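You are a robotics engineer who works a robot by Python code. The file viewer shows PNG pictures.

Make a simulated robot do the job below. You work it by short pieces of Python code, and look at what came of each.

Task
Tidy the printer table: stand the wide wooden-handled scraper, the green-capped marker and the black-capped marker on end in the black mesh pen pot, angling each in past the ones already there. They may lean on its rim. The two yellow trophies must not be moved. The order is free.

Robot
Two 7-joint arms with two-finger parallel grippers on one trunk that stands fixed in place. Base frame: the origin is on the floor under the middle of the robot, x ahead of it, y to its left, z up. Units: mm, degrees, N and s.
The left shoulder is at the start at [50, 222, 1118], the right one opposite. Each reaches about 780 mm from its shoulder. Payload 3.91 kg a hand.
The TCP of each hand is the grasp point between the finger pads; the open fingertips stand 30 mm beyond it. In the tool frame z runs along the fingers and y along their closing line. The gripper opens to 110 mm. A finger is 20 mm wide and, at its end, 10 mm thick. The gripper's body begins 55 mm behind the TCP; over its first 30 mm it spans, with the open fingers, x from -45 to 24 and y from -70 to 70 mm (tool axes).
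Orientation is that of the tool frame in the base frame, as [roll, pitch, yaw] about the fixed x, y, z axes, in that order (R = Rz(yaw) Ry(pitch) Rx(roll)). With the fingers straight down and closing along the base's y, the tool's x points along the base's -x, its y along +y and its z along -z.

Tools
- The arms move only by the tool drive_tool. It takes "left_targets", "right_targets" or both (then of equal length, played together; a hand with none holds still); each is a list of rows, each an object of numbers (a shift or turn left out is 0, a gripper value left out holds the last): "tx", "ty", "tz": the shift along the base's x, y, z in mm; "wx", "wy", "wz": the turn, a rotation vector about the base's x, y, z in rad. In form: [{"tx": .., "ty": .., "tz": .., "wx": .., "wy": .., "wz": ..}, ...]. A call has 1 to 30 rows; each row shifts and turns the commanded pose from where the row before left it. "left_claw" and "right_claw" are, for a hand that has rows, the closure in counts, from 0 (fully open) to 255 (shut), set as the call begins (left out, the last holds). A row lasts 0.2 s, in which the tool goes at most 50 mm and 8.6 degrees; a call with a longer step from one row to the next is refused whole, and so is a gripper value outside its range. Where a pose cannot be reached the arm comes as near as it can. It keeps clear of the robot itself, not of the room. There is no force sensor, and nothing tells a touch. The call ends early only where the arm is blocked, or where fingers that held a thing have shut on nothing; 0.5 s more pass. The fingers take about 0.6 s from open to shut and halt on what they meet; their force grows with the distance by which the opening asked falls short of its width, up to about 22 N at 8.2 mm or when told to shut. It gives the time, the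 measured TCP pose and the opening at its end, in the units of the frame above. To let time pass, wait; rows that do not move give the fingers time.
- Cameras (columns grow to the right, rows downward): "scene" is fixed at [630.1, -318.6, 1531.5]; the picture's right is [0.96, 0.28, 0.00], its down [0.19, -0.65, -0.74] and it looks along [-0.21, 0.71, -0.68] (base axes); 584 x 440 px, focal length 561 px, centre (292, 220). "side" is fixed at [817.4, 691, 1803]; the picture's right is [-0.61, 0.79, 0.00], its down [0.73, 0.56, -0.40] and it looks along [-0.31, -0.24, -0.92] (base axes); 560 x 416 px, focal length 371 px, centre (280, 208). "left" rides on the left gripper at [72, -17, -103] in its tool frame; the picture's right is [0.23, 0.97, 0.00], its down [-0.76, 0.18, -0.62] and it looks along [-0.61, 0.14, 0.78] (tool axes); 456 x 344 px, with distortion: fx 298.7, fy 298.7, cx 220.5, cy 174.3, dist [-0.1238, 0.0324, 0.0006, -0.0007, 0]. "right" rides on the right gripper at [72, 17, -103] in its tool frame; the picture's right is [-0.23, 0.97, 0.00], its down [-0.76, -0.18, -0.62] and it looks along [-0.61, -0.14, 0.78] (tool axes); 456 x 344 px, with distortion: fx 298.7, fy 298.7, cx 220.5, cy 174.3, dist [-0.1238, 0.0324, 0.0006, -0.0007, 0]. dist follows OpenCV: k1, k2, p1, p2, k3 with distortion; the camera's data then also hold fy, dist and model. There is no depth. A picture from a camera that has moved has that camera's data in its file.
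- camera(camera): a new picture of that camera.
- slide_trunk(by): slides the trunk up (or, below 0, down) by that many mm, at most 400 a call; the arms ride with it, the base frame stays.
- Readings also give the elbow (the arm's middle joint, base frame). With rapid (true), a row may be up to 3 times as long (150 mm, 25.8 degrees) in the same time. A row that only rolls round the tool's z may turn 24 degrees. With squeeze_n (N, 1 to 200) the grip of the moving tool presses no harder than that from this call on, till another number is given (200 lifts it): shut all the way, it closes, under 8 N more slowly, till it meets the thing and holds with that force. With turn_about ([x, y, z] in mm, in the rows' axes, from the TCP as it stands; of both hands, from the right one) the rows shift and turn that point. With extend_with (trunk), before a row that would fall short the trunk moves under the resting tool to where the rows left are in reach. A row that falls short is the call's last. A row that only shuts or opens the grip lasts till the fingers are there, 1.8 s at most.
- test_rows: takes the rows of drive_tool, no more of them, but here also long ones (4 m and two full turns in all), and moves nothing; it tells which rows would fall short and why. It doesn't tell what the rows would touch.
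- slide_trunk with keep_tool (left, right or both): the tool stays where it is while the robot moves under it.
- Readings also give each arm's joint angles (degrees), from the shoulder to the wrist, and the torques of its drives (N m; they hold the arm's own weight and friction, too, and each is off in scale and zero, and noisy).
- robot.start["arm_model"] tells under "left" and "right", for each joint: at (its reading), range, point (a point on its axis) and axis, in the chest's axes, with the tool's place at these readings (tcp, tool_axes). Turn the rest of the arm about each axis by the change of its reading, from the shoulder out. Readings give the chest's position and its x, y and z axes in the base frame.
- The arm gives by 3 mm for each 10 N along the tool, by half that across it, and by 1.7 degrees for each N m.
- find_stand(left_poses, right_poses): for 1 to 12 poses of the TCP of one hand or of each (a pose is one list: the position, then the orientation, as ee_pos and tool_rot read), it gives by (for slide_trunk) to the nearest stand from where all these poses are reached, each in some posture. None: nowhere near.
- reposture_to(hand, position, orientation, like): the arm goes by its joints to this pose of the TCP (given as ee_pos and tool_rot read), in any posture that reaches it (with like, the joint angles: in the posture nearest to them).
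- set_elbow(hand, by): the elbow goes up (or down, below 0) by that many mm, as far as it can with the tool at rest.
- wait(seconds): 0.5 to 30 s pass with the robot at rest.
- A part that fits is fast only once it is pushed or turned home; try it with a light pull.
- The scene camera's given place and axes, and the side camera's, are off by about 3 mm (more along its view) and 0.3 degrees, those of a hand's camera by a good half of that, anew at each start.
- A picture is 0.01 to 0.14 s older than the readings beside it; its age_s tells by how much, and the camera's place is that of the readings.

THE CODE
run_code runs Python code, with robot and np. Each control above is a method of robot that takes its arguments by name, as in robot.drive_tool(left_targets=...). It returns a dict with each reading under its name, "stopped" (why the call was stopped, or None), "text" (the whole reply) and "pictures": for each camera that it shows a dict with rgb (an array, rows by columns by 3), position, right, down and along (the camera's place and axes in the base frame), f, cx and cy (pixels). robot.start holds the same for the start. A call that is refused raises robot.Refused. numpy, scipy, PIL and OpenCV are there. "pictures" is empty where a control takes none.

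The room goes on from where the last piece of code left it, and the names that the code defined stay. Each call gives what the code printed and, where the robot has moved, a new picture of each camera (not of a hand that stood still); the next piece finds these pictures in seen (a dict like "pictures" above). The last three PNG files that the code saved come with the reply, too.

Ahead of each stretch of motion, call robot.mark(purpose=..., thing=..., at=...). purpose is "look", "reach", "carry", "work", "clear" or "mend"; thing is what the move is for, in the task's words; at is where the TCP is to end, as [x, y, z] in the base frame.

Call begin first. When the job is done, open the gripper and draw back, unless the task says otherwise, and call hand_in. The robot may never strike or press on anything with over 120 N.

Request:
begin()

```text
The code runs in /workdir/runs/start0.
time_s: 0.0
left_ee_pos: [279.5, 356.2, 1056.5]
left_tool_rot: [-180.0, -0.1, -179.9]
left_finger_gap: 110.0
left_joint angles: [20.8, 101.6, 2.2, 127.5, 113.3, -101.3, 37.9]
left_joint torques: [4.06, 8.23, 4.62, -1.72, -0.11, -0.15, 0.01]
left_elbow: [47.6, 512.5, 1183.2]
right_ee_pos: [341.5, -0.4, 1074.1]
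right_tool_rot: [-180.0, 0.0, 179.9]
right_finger_gap: 110.1
right_joint angles: [115.7, 16.3, -89.3, 103.5, -64.2, 91.7, -92.2]
right_joint torques: [11.15, 1.02, 4.71, -2.78, -0.02, -0.05, -0.03]
right_elbow: [312.8, -283.5, 1245.1]
trunk travel left (down, up): [-360.0, 122.0]
chest position: [0.9, 0.5, 1117.4]
chest axes: [[1.0, 0.0002, 0.0], [-0.0002, 1.0, 0.0], [0.0, 0.0, 1.0]]
at 0 s; pictures: scene, right, left, side
```

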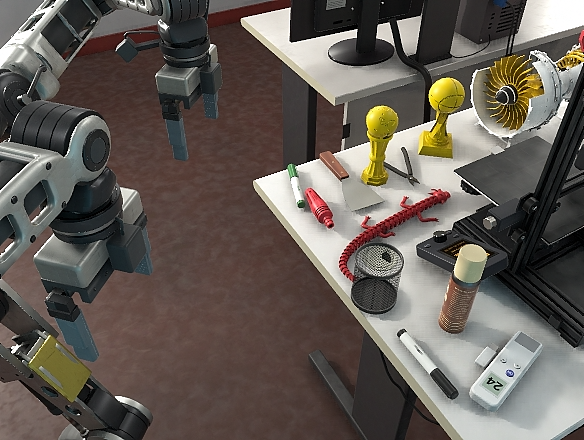

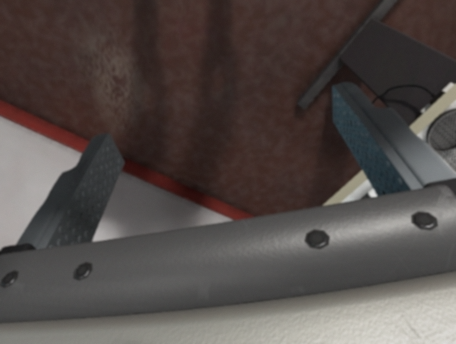

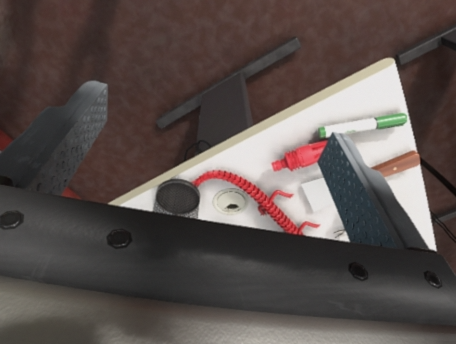

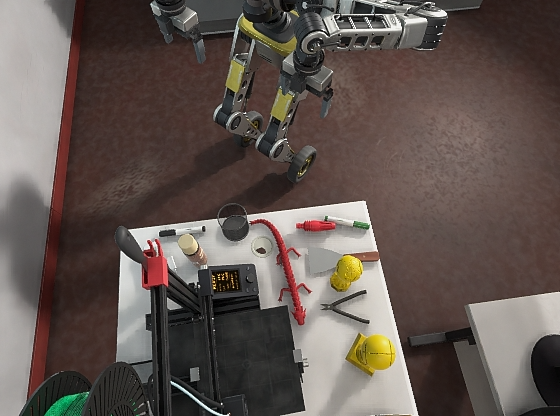

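```python
from PIL import Image
import cv2
S=robot.start
print(S.keys())
for k,p in S['pictures'].items():
    print(k,{a:(b if a!='rgb' else b.shape) for a,b in p.items()})
print(S['arm_model'])
def crop(p,box,scale,name):
    im=Image.fromarray(p['rgb']).crop(box); im=im.resize((int(im.width*scale),int(im.height*scale)),Image.LANCZOS); im.save(name)
P=S['pictures']
crop(P['scene'],(270,90,470,250),5,'a.png')
crop(P['scene'],(320,220,560,420),4,'b.png')
crop(P['side'],(140,185,400,345),4,'c.png')
```

```text
dict_keys(['stopped', 'text', 'time_s', 'left_ee_pos', 'left_tool_rot', 'left_finger_gap', 'left_joint angles', 'left_joint torques', 'left_elbow', 'right_ee_pos', 'right_tool_rot', 'right_finger_gap', 'right_joint angles', 'right_joint torques', 'right_elbow', 'trunk travel left (down, up)', 'chest position', 'chest axes', 'pictures', 'arm_model'])
scene {'position': array([ 630.1, -318.6, 1531.5]), 'right': array([0.9599, 0.2803, 0.    ]), 'down': array([ 0.1893, -0.6483, -0.7375]), 'along': array([-0.2067,  0.7079, -0.6754]), 'f': 560.8, 'cx': 292.0, 'cy': 220.0, 'age_s': 0.038, 'rgb': (440, 584, 3)}
right {'position': array([ 267.9,   17.6, 1175.6]), 'right': array([0.2277, 0.9737, 0.0017]), 'down': array([ 0.7609, -0.179 ,  0.6237]), 'along': array([ 0.6076, -0.1407, -0.7817]), 'f': 298.7, 'cx': 220.5, 'cy': 174.3, 'fy': 298.7, 'dist': array([-0.1238,  0.0324,  0.0006, -0.0007,  0.    ]), 'model': 'radial', 'age_s': 0.04, 'rgb': (344, 456, 3)}
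left {'position': array([ 206.6,  339.5, 1159.8]), 'right': array([-2.282e-01,  9.736e-01, -7.000e-04]), 'down': array([0.7617, 0.179 , 0.6227]), 'along': array([ 0.6064,  0.1416, -0.7824]), 'f': 298.7, 'cx': 220.5, 'cy': 174.3, 'fy': 298.7, 'dist': array([-0.1238,  0.0324,  0.0006, -0.0007,  0.    ]), 'model': 'radial', 'age_s': 0.045, 'rgb': (344, 456, 3)}
side {'position': array([ 817.4,  691. , 1803. ]), 'right': array([-0.6091,  0.7931,  0.    ]), 'down': array([ 0.728 ,  0.5591, -0.3967]), 'along': array([-0.3146, -0.2416, -0.9179]), 'f': 370.8, 'cx': 280.0, 'cy': 208.0, 'age_s': 0.034, 'rgb': (416, 560, 3)}
{'left': {'at': [20.83, 101.63, 2.24, 127.51, 113.29, -101.28, 37.92], 'range': [[-66.0, 170.0], [-23.0, 147.0], [-147.0, 147.0], [2.0, 144.0], [-164.0, 164.0], [-115.0, 115.0], [-172.0, 172.0]], 'point': [[50.0, 157.8, 0.0], [50.0, 222.2, 0.0], [43.6, 309.7, 16.8], [47.1, 513.6, 63.9], [128.4, 473.5, 89.7], [280.0, 355.5, 128.0], [280.0, 355.5, 73.0]], 'axis': [[0.0, -1.0, 0.0], [0.9346, 0.0, 0.3557], [0.0717, -0.9795, -0.1884], [0.3846, 0.2015, -0.9008], [-0.7737, 0.6026, -0.1955], [-0.6145, -0.7889, 0.0001], [0.0001, 0.0001, 1.0]], 'slides': [False, False, False, False, False, False, False], 'tcp': [279.9, 355.4, -62.0], 'tool_axes': [[-1.0, -0.0001, 0.0001], [-0.0001, 1.0, -0.0001], [-0.0001, -0.0001, -1.0]]}, 'right': {'at': [115.73, 16.25, -89.33, 103.5, -64.15, 91.74, -92.21], 'range': [[-66.0, 170.0], [-23.0, 147.0], [-147.0, 147.0], [2.0, 144.0], [-164.0, 164.0], [-115.0, 115.0], [-172.0, 172.0]], 'point': [[50.0, -157.8, 0.0], [50.0, -222.2, 0.0], [127.2, -247.2, 37.2], [312.3, -286.3, 126.7], [333.8, -195.2, 138.3], [341.3, 0.4, 144.4], [341.4, 0.4, 89.4]], 'axis': [[0.0, -1.0, 0.0], [0.4342, 0.0, -0.9008], [0.8648, -0.2799, 0.4168], [-0.4371, -0.0112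, 0.8993], [0.0384, 0.9988, 0.0311], [-0.9993, 0.0384, -0.0004], [0.0005, 0.0006, -1.0]], 'slides': [False, False, False, False, False, False, False], 'tcp': [341.4, 0.5, -45.6], 'tool_axes': [[-1.0, -0.0001, -0.0005], [-0.0001, 1.0, 0.0006], [0.0005, 0.0006, -1.0]]}}
at 0 s; pictures: a.png, b.png, c.png
```

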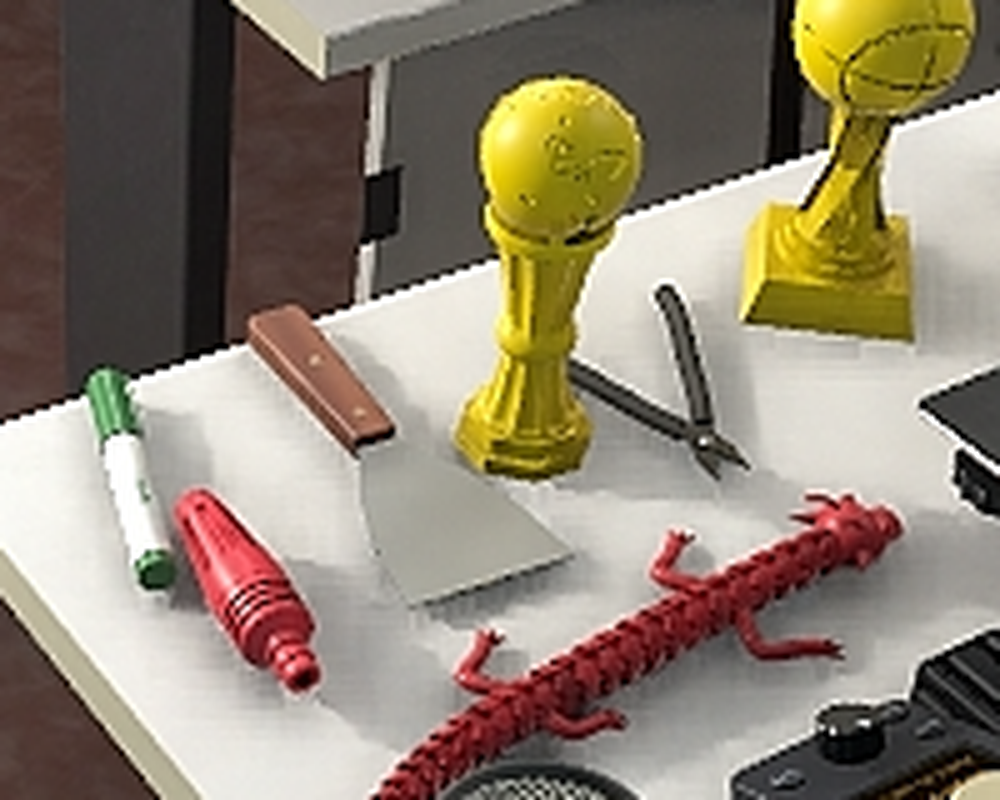

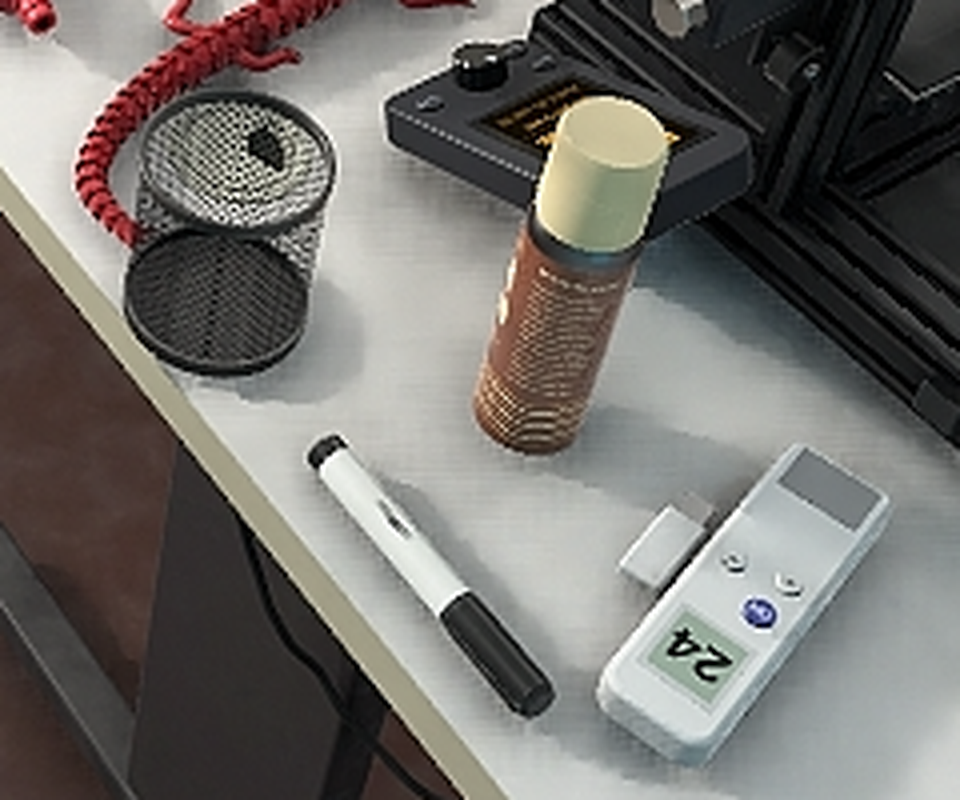

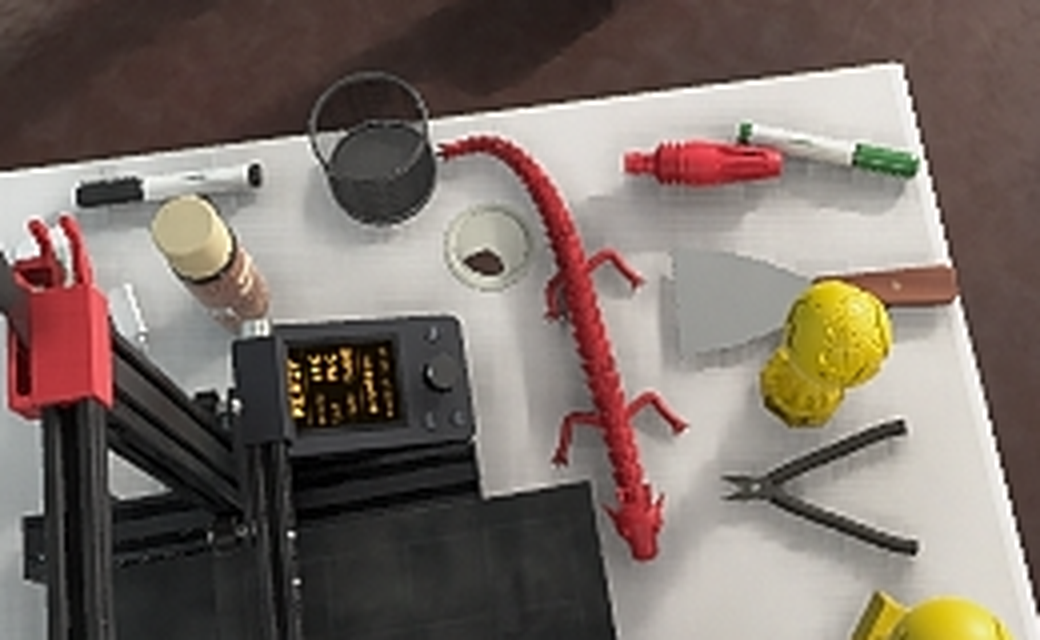

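```python
from scipy.spatial.transform import Rotation as Rot
def ray(p,u,v):
    if 'dist' in p:
        K=np.array([[p['f'],0,p['cx']],[0,p['fy'],p['cy']],[0,0,1]])
        x,y=cv2.undistortPoints(np.array([[[u,v]]],float),K,np.array(p['dist']))[0,0]
    else:
        x=(u-p['cx'])/p['f']; y=(v-p['cy'])/p['f']
    d=np.array(p['along'])+x*np.array(p['right'])+y*np.array(p['down'])
    return np.array(p['position'],float),d/np.linalg.norm(d)
def proj(p,X):
    X=np.atleast_2d(X)-p['position']
    c=np.stack([X@p['right'],X@p['down'],X@p['along']],1)
    if 'dist' in p:
        K=np.array([[p['f'],0,p['cx']],[0,p['fy'],p['cy']],[0,0,1]])
        return cv2.projectPoints(c.astype(float),np.zeros(3),np.zeros(3),K,np.array(p['dist']))[0][:,0]
    return np.stack([p['cx']+p['f']*c[:,0]/c[:,2],p['cy']+p['f']*c[:,1]/c[:,2]],1)
def tri(*obs):
    A=np.zeros((3,3));b=np.zeros(3);R=[]
    for p,u,v in obs:
        o,d=ray(p,u,v);M=np.eye(3)-np.outer(d,d);A+=M;b+=M@o;R.append((o,M))
    X=np.linalg.solve(A,b)
    return X.round(1),[round(float(np.linalg.norm(M@(X-o))),1) for o,M in R]
def onz(p,u,v,z):
    o,d=ray(p,u,v);return (o+d*(z-o[2])/d[2]).round(1)
sc,sd,lf=P['scene'],P['side'],P['left']
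A=lambda x,y:(sc,270+x/5,90+y/5)
B=lambda x,y:(sc,320+x/4,220+y/4)
C=lambda x,y:(sd,140+x/4,185+y/4)
print('corner',tri((sc,254,180.5),C(903,63),(lf,395,58)))
print('green cap end',tri(A(103,378),C(917,166),(lf,407,119)))
print('green butt',tri(A(155,572),C(740,132),(lf,319,133)))
print('scr handle end',tri(A(275,315),C(955,284),(lf,419,158)))
print('blade c1',tri(A(412,605),C(672,250),(lf,300,183)))
print('blade c2',tri(A(573,553),C(682,360),(lf,313,213)))
print('black butt',tri(B(325,450),C(262,175)))
print('black cap',tri(B(538,700),C(78,196)))
print('pot top',tri(B(236,162),C(370,128)))
print('pot bot',tri(B(217,300),C(382,172),(lf,177,197)))
print('can top',tri(B(612,132),C(187,228)))
print('trophy ball',tri(A(562,155),C(838,332)))
print('plier',tri(A(706,442),C(752,488)))
crop(lf,(140,40,456,260),3.5,'a.png')
crop(P['right'],(300,60,456,220),5,'b.png')
```

```text
corner (array([268.1, 611. , 740.8]), [1.6, 1.2, 1.8])
green cap end (array([341.8, 666.6, 760.3]), [2.7, 3.0, 2.6])
green butt (array([400.6, 543.8, 758.3]), [2.5, 1.8, 1.0])
scr handle end (array([403.5, 737.1, 758.8]), [1.0, 1.8, 1.5])
blade c1 (array([507.1, 557. , 754.5]), [1.6, 1.3, 0.9])
blade c2 (array([568.7, 609.9, 756.4]), [4.2, 2.5, 2.5])
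black butt (array([647.9, 278.6, 753.9]), [0.5, 0.5])
black cap (array([743.3, 182.7, 757.6]), [1.6, 1.6])
pot top (array([589.3, 349.1, 840.7]), [1.0, 1.0])
pot bot (array([590.7, 347.4, 753.8]), [1.5, 1.3, 1.2])
can top (array([728.6, 329.8, 918.2]), [1.0, 1.0])
trophy ball (array([531. , 688.7, 898.4]), [0.0, 0.0])
plier (array([611.3, 701.9, 754.3]), [2.2, 2.2])
at 0 s; pictures: a.png, b.png
```

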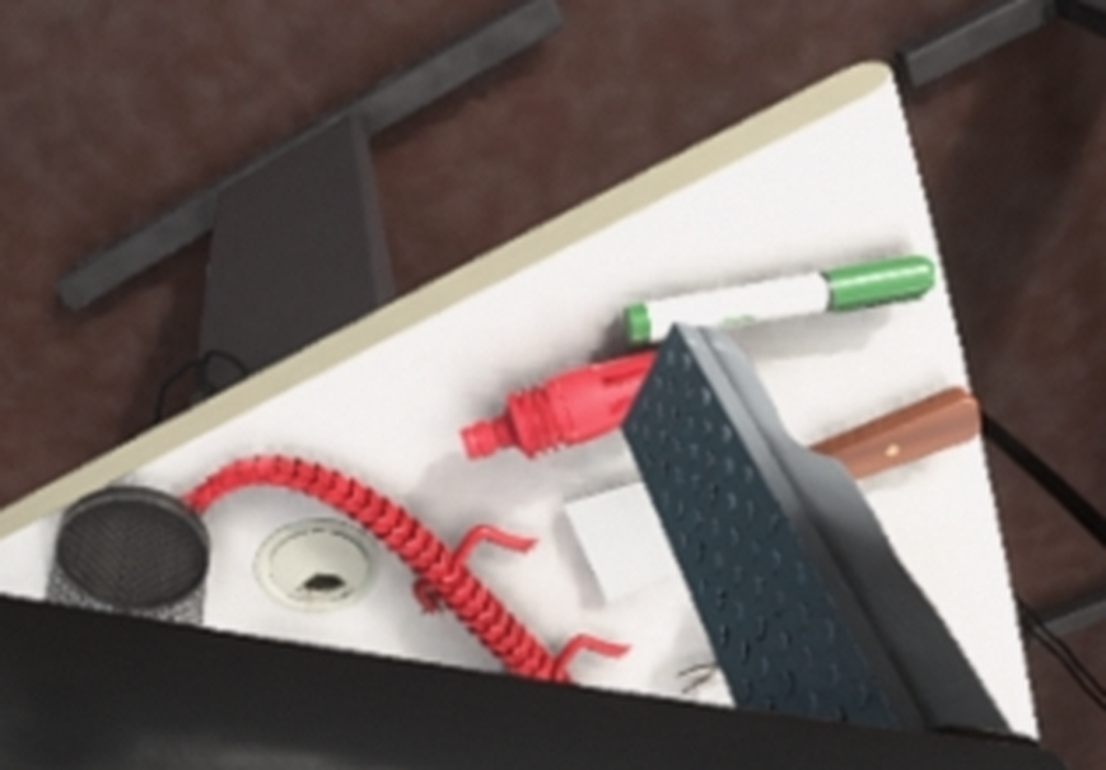

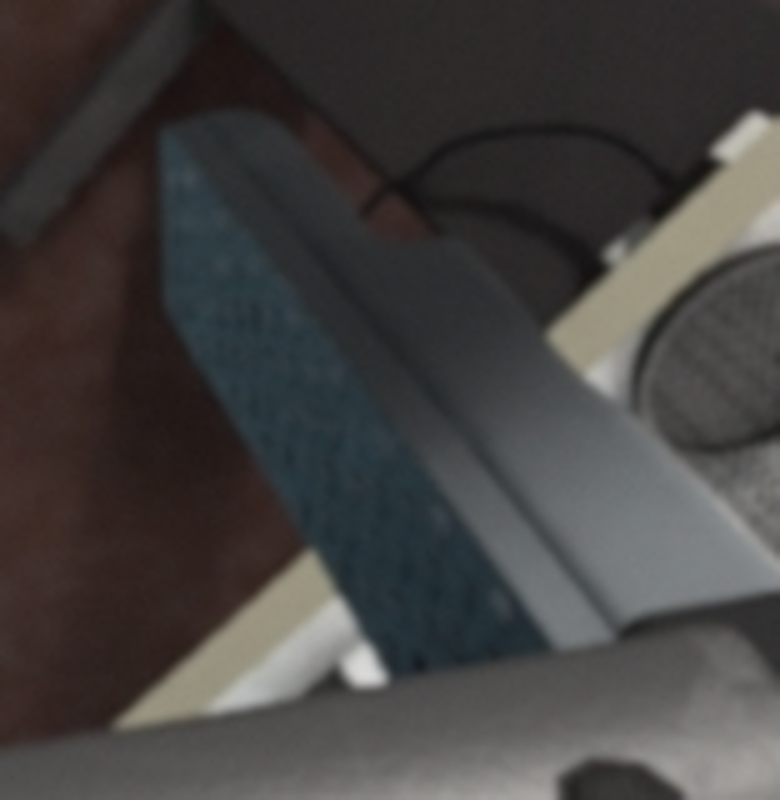

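```python
from PIL import ImageDraw
def cropg(p,box,scale,name,pts=None,step=10,lines=None,gamma=1.0):
    rgb=(255*(p['rgb']/255.)**gamma).astype(np.uint8)
    im=Image.fromarray(rgb).crop(box); im=im.resize((int(im.width*scale),int(im.height*scale)),Image.BICUBIC)
    d=ImageDraw.Draw(im)
    for u in range((box[0]//step+1)*step,box[2],step):
        x=(u-box[0])*scale; d.line([x,0,x,8],fill=(0,255,255)); d.text((x+2,8),str(u),fill=(0,255,255))
    for v in range((box[1]//step+1)*step,box[3],step):
        y=(v-box[1])*scale; d.line([0,y,8,y],fill=(0,255,255)); d.text((10,y-4),str(v),fill=(0,255,255))
    if pts is not None:
        for u,v in proj(p,np.array(pts,float)):
            x=(u-box[0])*scale;y=(v-box[1])*scale; d.ellipse([x-1.5,y-1.5,x+1.5,y+1.5],fill=(255,0,255))
    if lines is not None:
        for L in lines:
            q=(proj(p,np.array(L,float))-box[:2])*scale; d.line([tuple(a) for a in q],fill=(0,255,0))
    im.save(name)
cropg(sc,(310,140,400,220),12,'a.png')
cropg(sc,(340,235,415,320),12,'b.png')
cropg(sd,(295,235,390,300),12,'c.png')
```

```text
at 0 s; pictures: a.png, b.png, c.png
```

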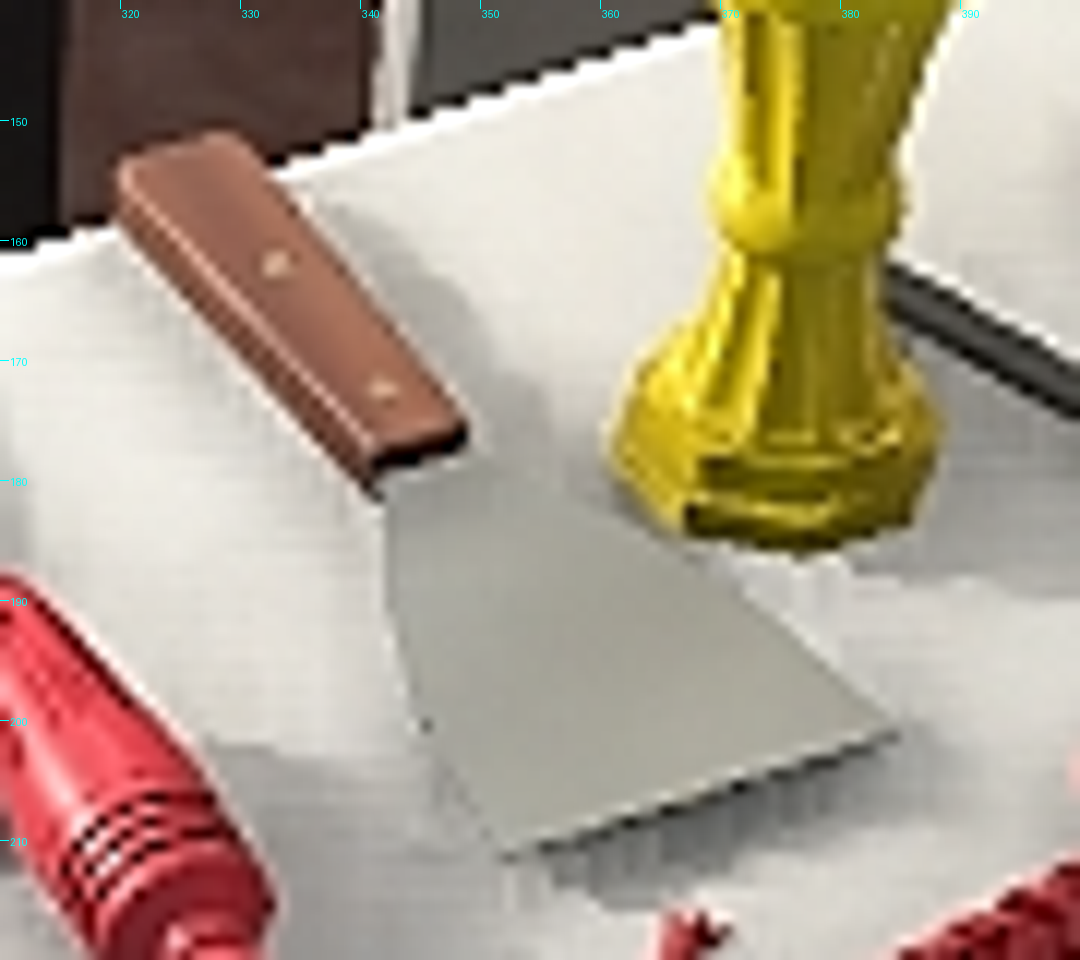

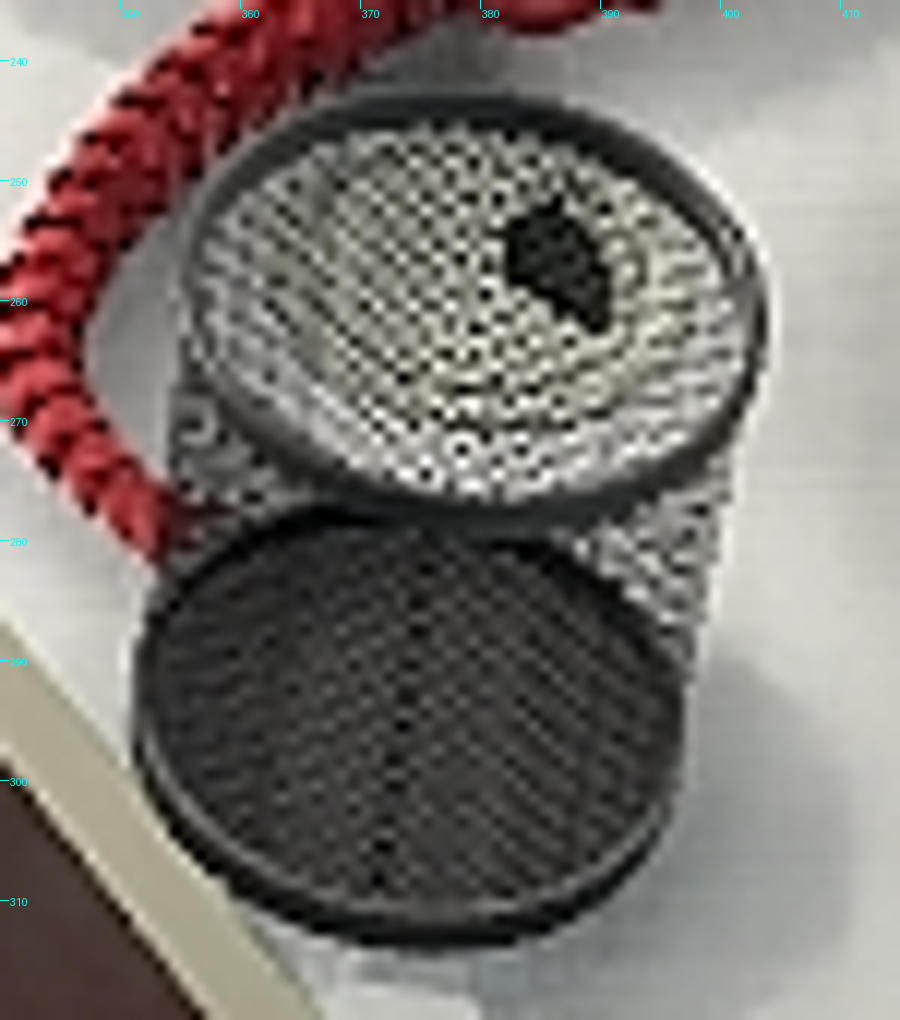

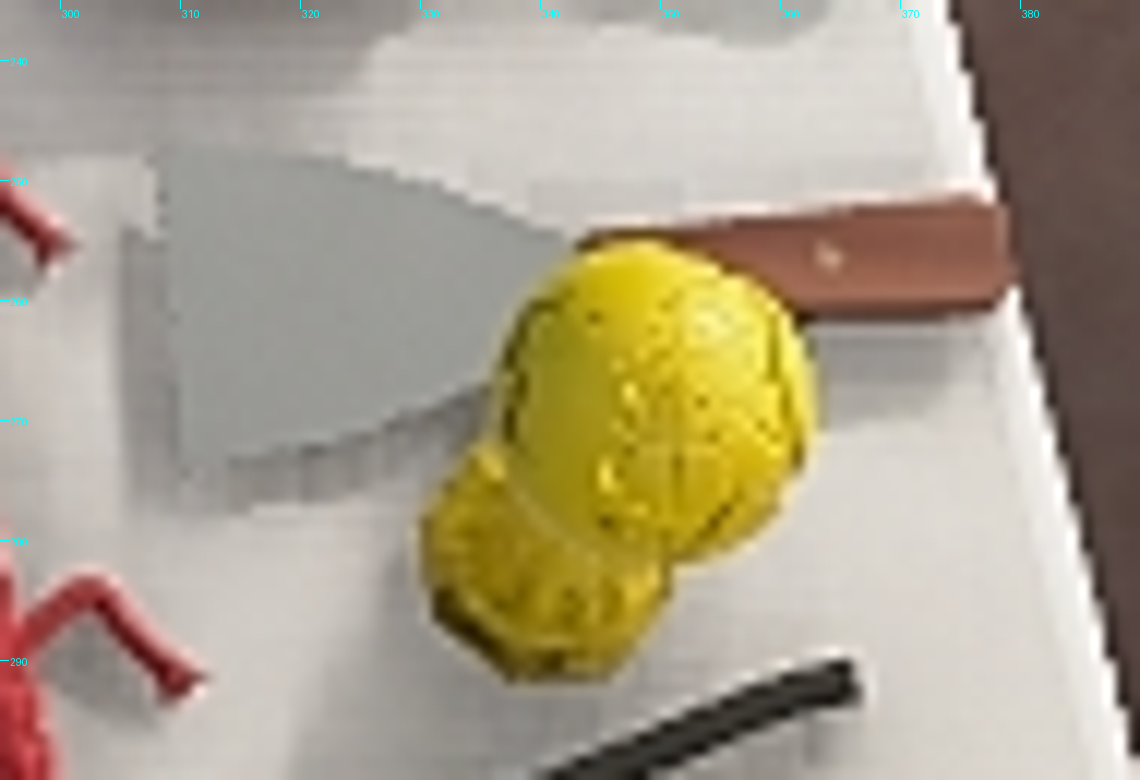

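```python
a=lambda x,y:(sc,310+x/12,140+y/12)
b=lambda x,y:(sc,340+x/12,235+y/12)
c=lambda x,y:(sd,295+x/12,235+y/12)
l=lambda x,y:(lf,140+x/3.5,40+y/3.5)
for nm,o1,o2 in [('sc',a(503,858),a(902,735)),('sd',c(153,146),c(187,468)),('lf',l(563,503),l(606,603))]:
    p1=onz(*o1,757);p2=onz(*o2,757);print(nm,p1,p2,np.linalg.norm(p1-p2))
print('rivet',tri(a(277,265),c(828,258),l(893,450)))
for nm,o in [('rivet1',a(277,265)),('rivet2',a(384,390)),('hend l',a(118,165)),('hend r',a(235,130)),('hneck l',a(372,452)),('hneck r',a(468,422)),('sd end1',c(995,195)),('sd end2',c(1008,300)),('sd rivet',c(828,258)),('lf rivet',l(893,450))]:
    print(nm,onz(*o,765))
for nm,o in [('out l',b(180,300)),('out r',b(770,320)),('in l',b(205,300)),('in r',b(745,320)),('far',b(470,88)),('near',b(485,520))]:
    print(nm,onz(*o,843))
for nm,o in [('out l',b(132,710)),('out r',b(687,735)),('near',b(420,950))]:
    print(nm,onz(*o,750))
print('trophy base',tri(a(778,440),c(545,555)), onz(*a(610,440),758),onz(*a(945,440),758))
cropg(sc,(100,0,260,170),6,'a.png',gamma=0.7)
cropg(sc,(10,160,180,370),5,'b.png',gamma=0.7)
cropg(sd,(130,0,460,130),3.5,'c.png',gamma=0.7,step=20)
```

```text
sc [505.3 553.2 757. ] [566.4 605.1 757. ] 80.16744975362502
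sd [508.7 556.7 757. ] [568.5 609.9 757. ] 80.03924037620544
lf [506.9 556.9 757. ] [569.5 609.7 757. ] 81.89383371170268
rivet (array([431.7, 703.6, 762.2]), [2.0, 2.1, 1.6])
rivet1 [430.6 698.8 765. ]
rivet2 [458.6 666.6 765. ]
hend l [393.7 721.7 765. ]
hend r [412.8 739.3 765. ]
hneck l [460.5 647.8 765. ]
hneck r [475.6 661.5 765. ]
sd end1 [397.  726.6 765. ]
sd end2 [417.4 742.8 765. ]
sd rivet [434.9 703.  765. ]
lf rivet [430.7 703.2 765. ]
out l [549.4 336.9 843. ]
out r [629.5 356.3 843. ]
in l [552.7 337.9 843. ]
in r [626.1 355.3 843. ]
far [581.3 390.3 843. ]
near [597.4 308.1 843. ]
out l [548.5 340.3 750. ]
out r [629.3 358.8 750. ]
near [598.  307.7 750. ]
trophy base (array([531.1, 689.1, 751.5]), [1.3, 1.3]) [500.6 672.5 758. ] [560.4 690.  758. ]
at 0 s; pictures: a.png, b.png, c.png
```

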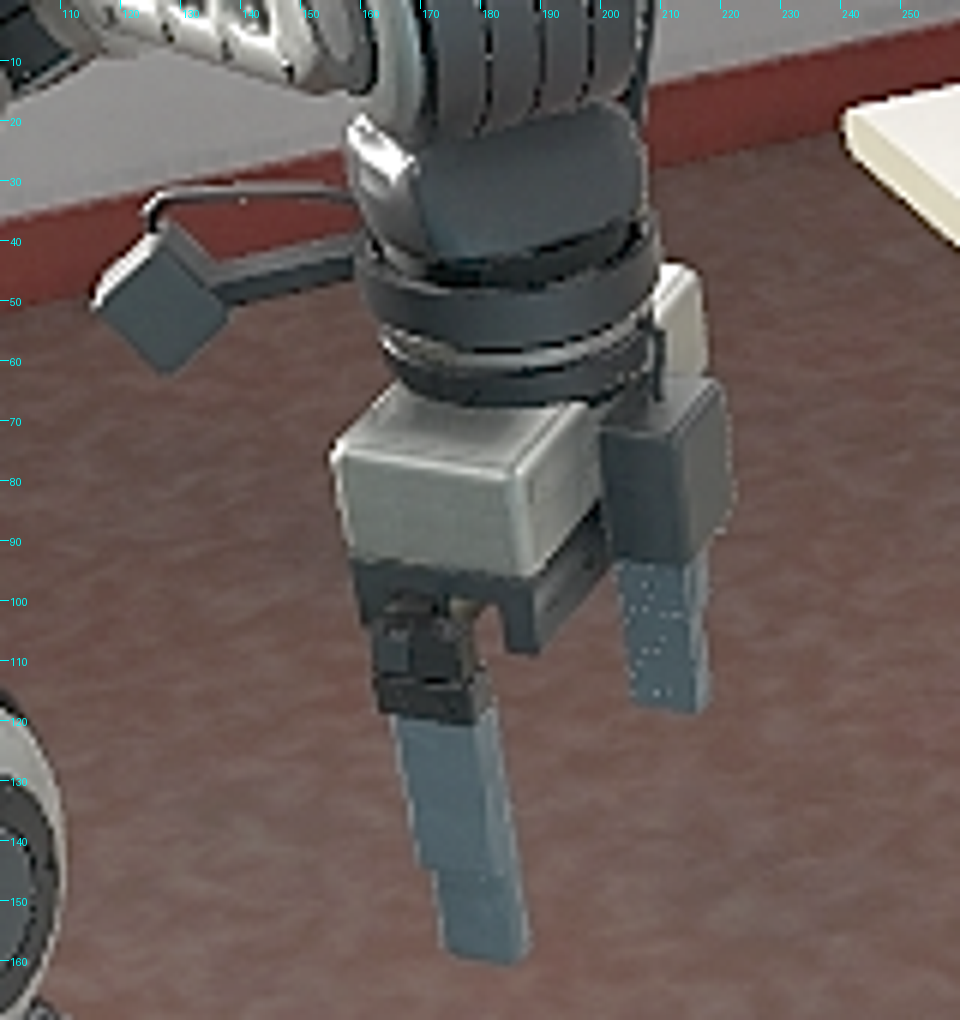

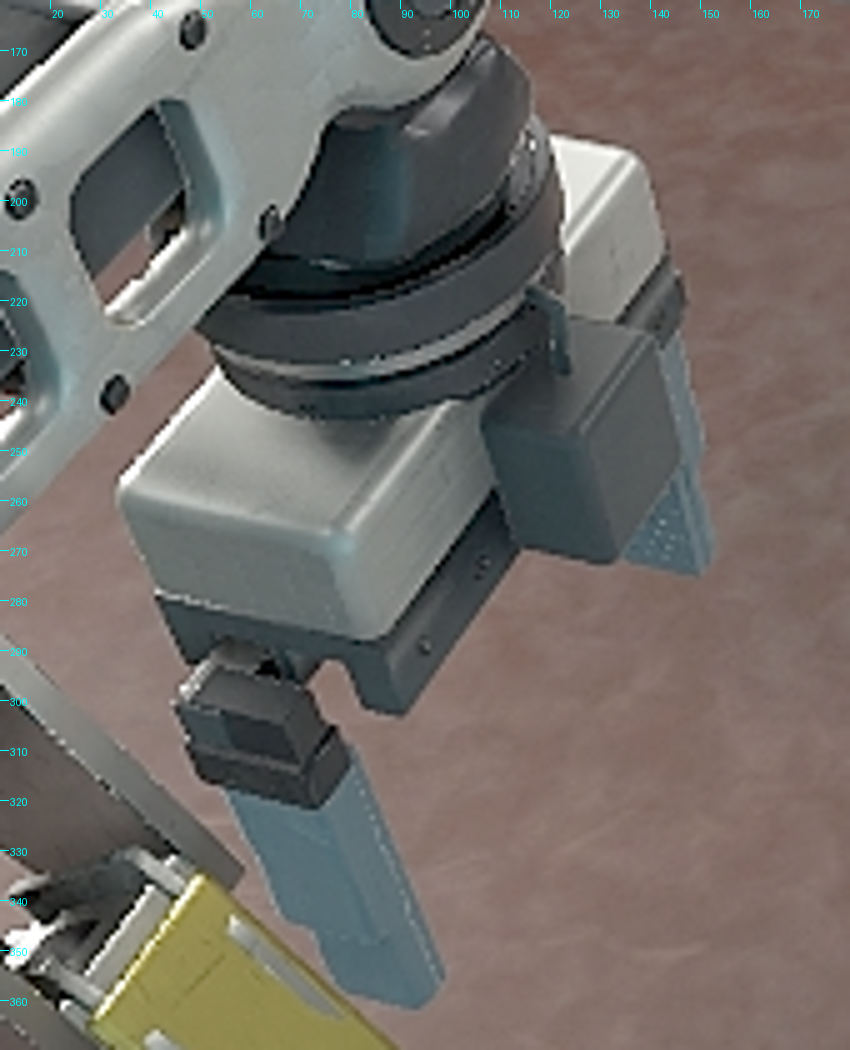

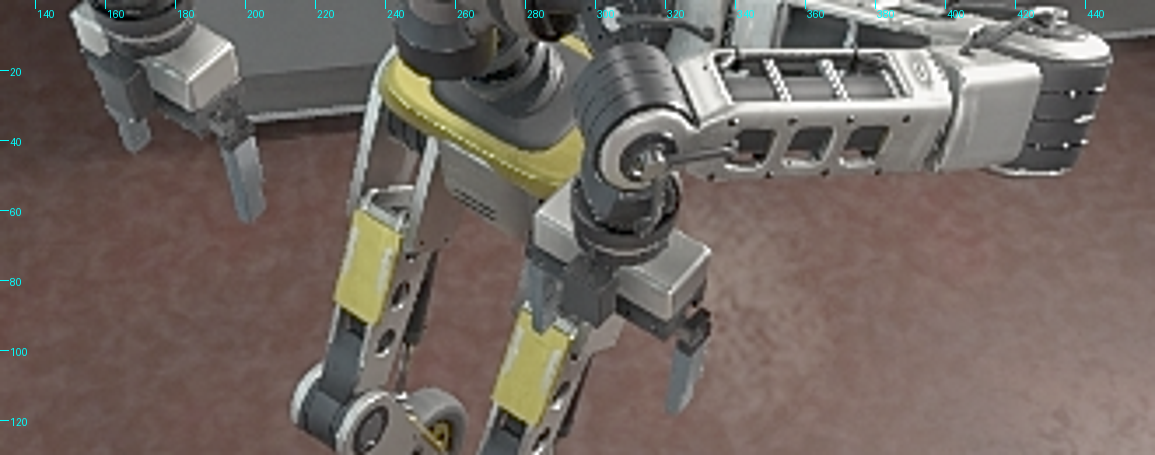

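```python
AM=S['arm_model']['left']
q0=np.array(AM['at']);PT=np.array(AM['point']);AX=np.array(AM['axis']);AX/=np.linalg.norm(AX,axis=1)[:,None];RG=np.array(AM['range'])
def fk(q,chest):
    R=np.eye(3);t=np.zeros(3);pts=[]
    for i in range(7):
        pts.append(R@PT[i]+t)
        Ri=Rot.from_rotvec(AX[i]*np.radians(q[i]-q0[i])).as_matrix()
        t=R@(PT[i]-Ri@PT[i])+t;R=R@Ri
    return R@np.array(AM['tcp'])+t+chest,R@np.array(AM['tool_axes']).T,np.array(pts)+chest
for e in [2,5,10,15,20,25,30,40,50,60]:
    q=q0.copy();q[3]=e;_,_,pp=fk(q,np.zeros(3));print(e,np.linalg.norm(pp[5]-pp[1]).round(1))
def RM(rpy): return Rot.from_euler('xyz',rpy,degrees=True).as_matrix()
def RPY(R): return Rot.from_matrix(R).as_euler('xyz',degrees=True)
def boxlines(lo,hi,R=np.eye(3),t=np.zeros(3)):
    L=[]
    for ax in range(3):
        o=[i for i in range(3) if i!=ax]
        for s1 in (lo,hi):
            for s2 in (lo,hi):
                p=np.zeros((2,3));p[:,o[0]]=s1[o[0]];p[:,o[1]]=s2[o[1]];p[0,ax]=lo[ax];p[1,ax]=hi[ax];L.append(p@R.T+t)
    return L
Rc=np.array([[0.23,0.97,0],[-0.76,0.18,-0.62],[-0.61,0.14,0.78]]).T;tc=np.array([72,-17,-103.])
def handboxes(g):
    I=np.eye(3);Z=np.zeros(3)
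    return [((-10,g/2,-40),(10,g/2+10,30),I,Z),((-10,-g/2-10,-40),(10,-g/2,30),I,Z),
      ((-24,-60,-96),(24,60,-55),I,Z),((-45,-15,-92),(-24,15,-55),I,Z),((-12,-12,-24),(12,12,0),Rc,tc)]
def handlines(p,R,g):
    L=[]
    for lo,hi,Rb,tb in handboxes(g): L+=boxlines(lo,hi,R@Rb,R@tb+p)
    th=np.linspace(0,2*np.pi,30)
    for z,r in[(-100,33),(-125,38)]: L.append(np.stack([r*np.cos(th),r*np.sin(th),z+0*th],1)@R.T+p)
    return L
cropg(sc,(100,0,260,170),6,'a.png',gamma=0.7,lines=handlines(np.array(S['left_ee_pos']),RM(S['left_tool_rot']),110))
cropg(sc,(10,160,180,370),5,'b.png',gamma=0.7,lines=handlines(np.array(S['right_ee_pos']),RM(S['right_tool_rot']),110))
cropg(sd,(250,0,370,130),8,'c.png',gamma=0.7,step=20,lines=handlines(np.array(S['left_ee_pos']),RM(S['left_tool_rot']),110))
```

```text
2 586.3
5 586.9
10 586.9
15 585.9
20 583.7
25 580.5
30 576.1
40 564.1
50 547.7
60 527.3
at 0 s; pictures: a.png, b.png, c.png
```

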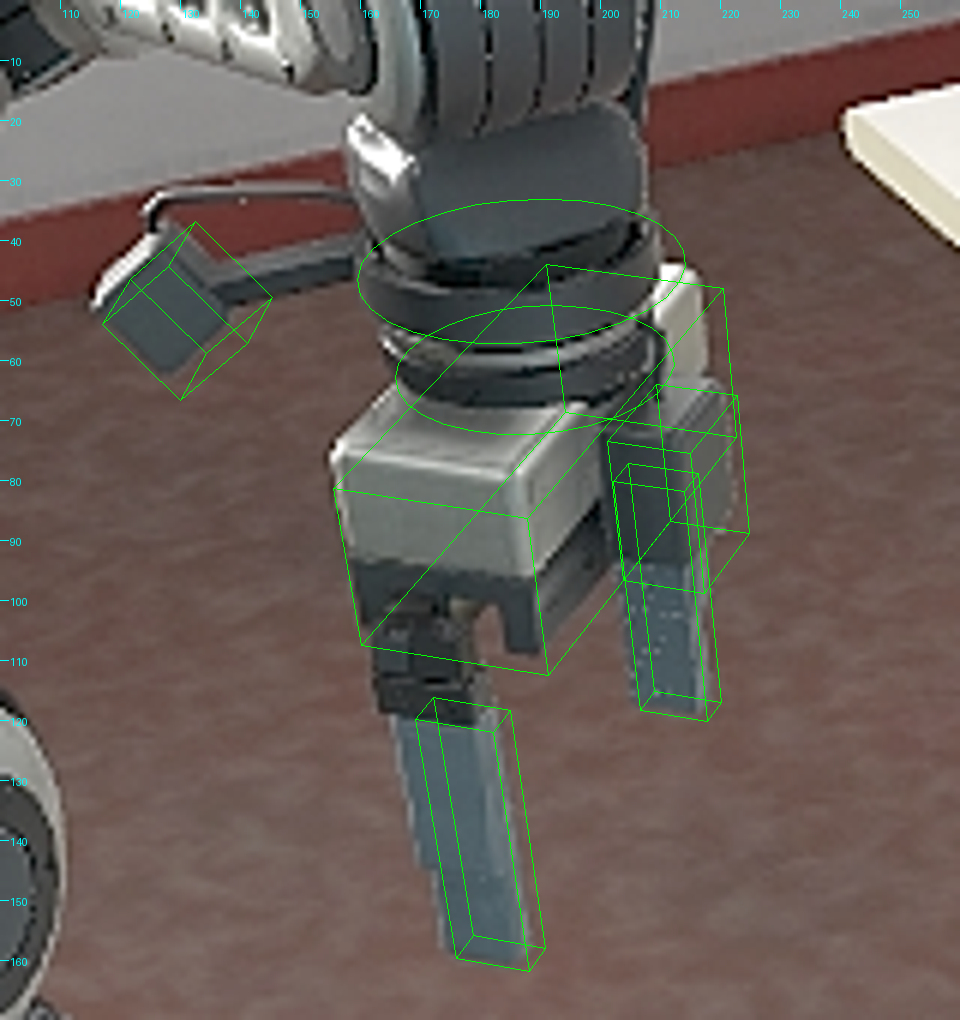

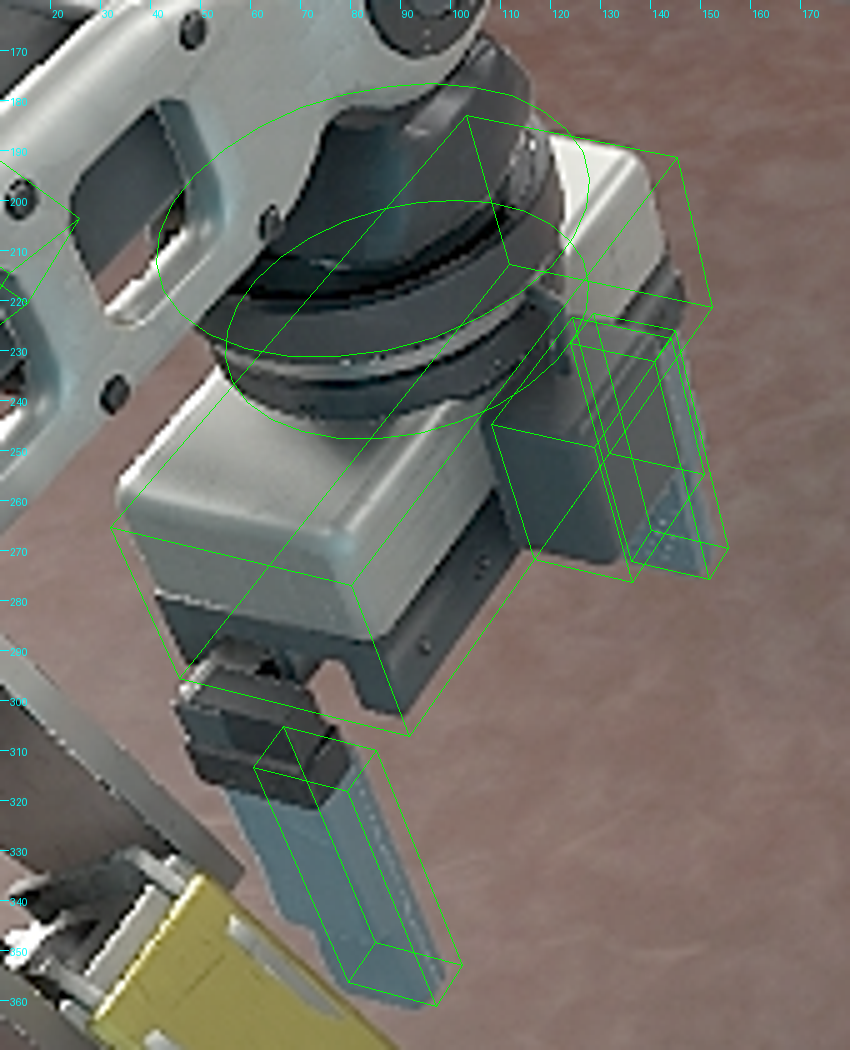

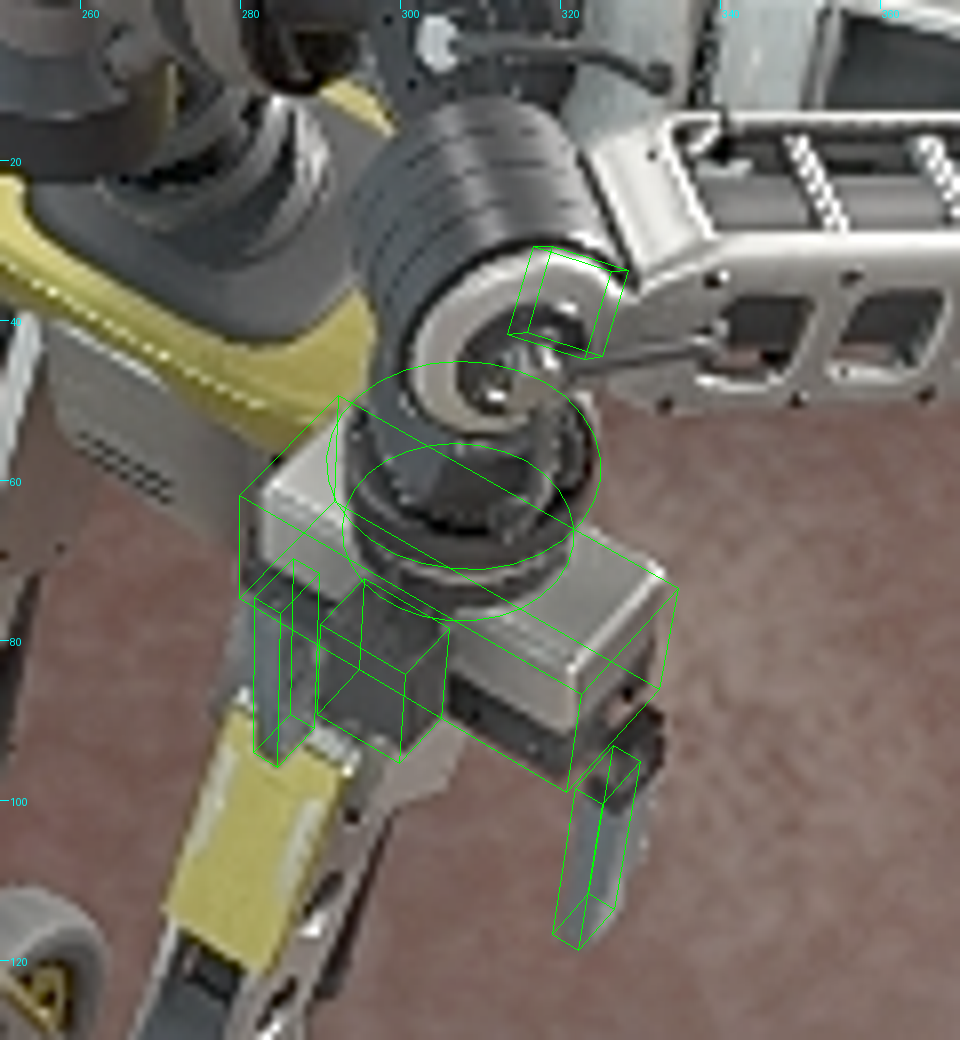

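```python
print('nozzle tip',tri(A(300,675),C(626,163),l(468,441)))
print('nozzle back',tri(A(195,503),C(780,160)))
print('dragon head',tri(A(890,520),C(645,552)))
print('dragon foot1',tri(A(487,637),C(638,282),l(530,545)))
print('dragon foot2',tri(A(680,538),C(682,428),l(622,650)))
print('dragon hip',tri(A(535,695),C(572,270),l(445,570)))
print('dragon shoulder',tri(A(720,598),C(612,415),l(548,668)))
print('knob',tri(B(480,58),C(438,375)))
print('disp corner',tri(B(385,103),C(460,318)))
print('disp corner2',onz(*C(235,340),790))
print('can base',onz(*B(528,415),750))
print('trophy2',tri((sc,447,95),(sd,378,352)))
print('bed corner',tri((sc,454,171),(sd,287.5,305.5)))
print('edge',onz(*B(505,800),749),onz(*B(0,170),749),onz(*C(0,170),749),onz(*C(903,63),749),onz(*C(1030,600),749))
cropg(sc,(400,0,584,360),3,'a.png',gamma=0.6,step=20)
cropg(sd,(90,200,320,416),5,'b.png',gamma=0.6,step=20)
cropg(lf,(0,0,456,344),2.5,'c.png',gamma=0.7,step=50,lines=handlines(np.array(S['left_ee_pos']),RM(S['left_tool_rot']),110)[:24])
```

```text
nozzle tip (array([475. , 492.3, 764.6]), [2.3, 2.2, 0.8])
nozzle back (array([405.5, 582.2, 766.9]), [0.6, 0.6])
dragon head (array([692.7, 668.2, 756. ]), [0.3, 0.3])
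dragon foot1 (array([540.9, 552.1, 751.6]), [2.4, 1.5, 1.8])
dragon foot2 (array([608.2, 638.9, 750.8]), [1.7, 0.7, 1.3])
dragon hip (array([565. , 511.1, 759.6]), [1.0, 2.3, 1.9])
dragon shoulder (array([629.9, 597.2, 755.7]), [1.4, 3.3, 2.6])
knob (array([687.4, 488.9, 797.9]), [3.0, 3.0])
disp corner (array([646.2, 470.6, 775.2]), [0.4, 0.4])
disp corner2 [756.3 359.7 790. ]
can base [728.5 324.4 750. ]
trophy2 (array([651.9, 848.9, 889.6]), [1.2, 1.2])
bed corner (array([690.8, 618.2, 854.4]), [0.8, 0.8])
edge [734.2 143.2 749. ] [475.6 401.3 749. ] [765.4 116.6 749. ] [273.5 611.  749. ] [559.1 892.3 749. ]
at 0 s; pictures: a.png, b.png, c.png
```

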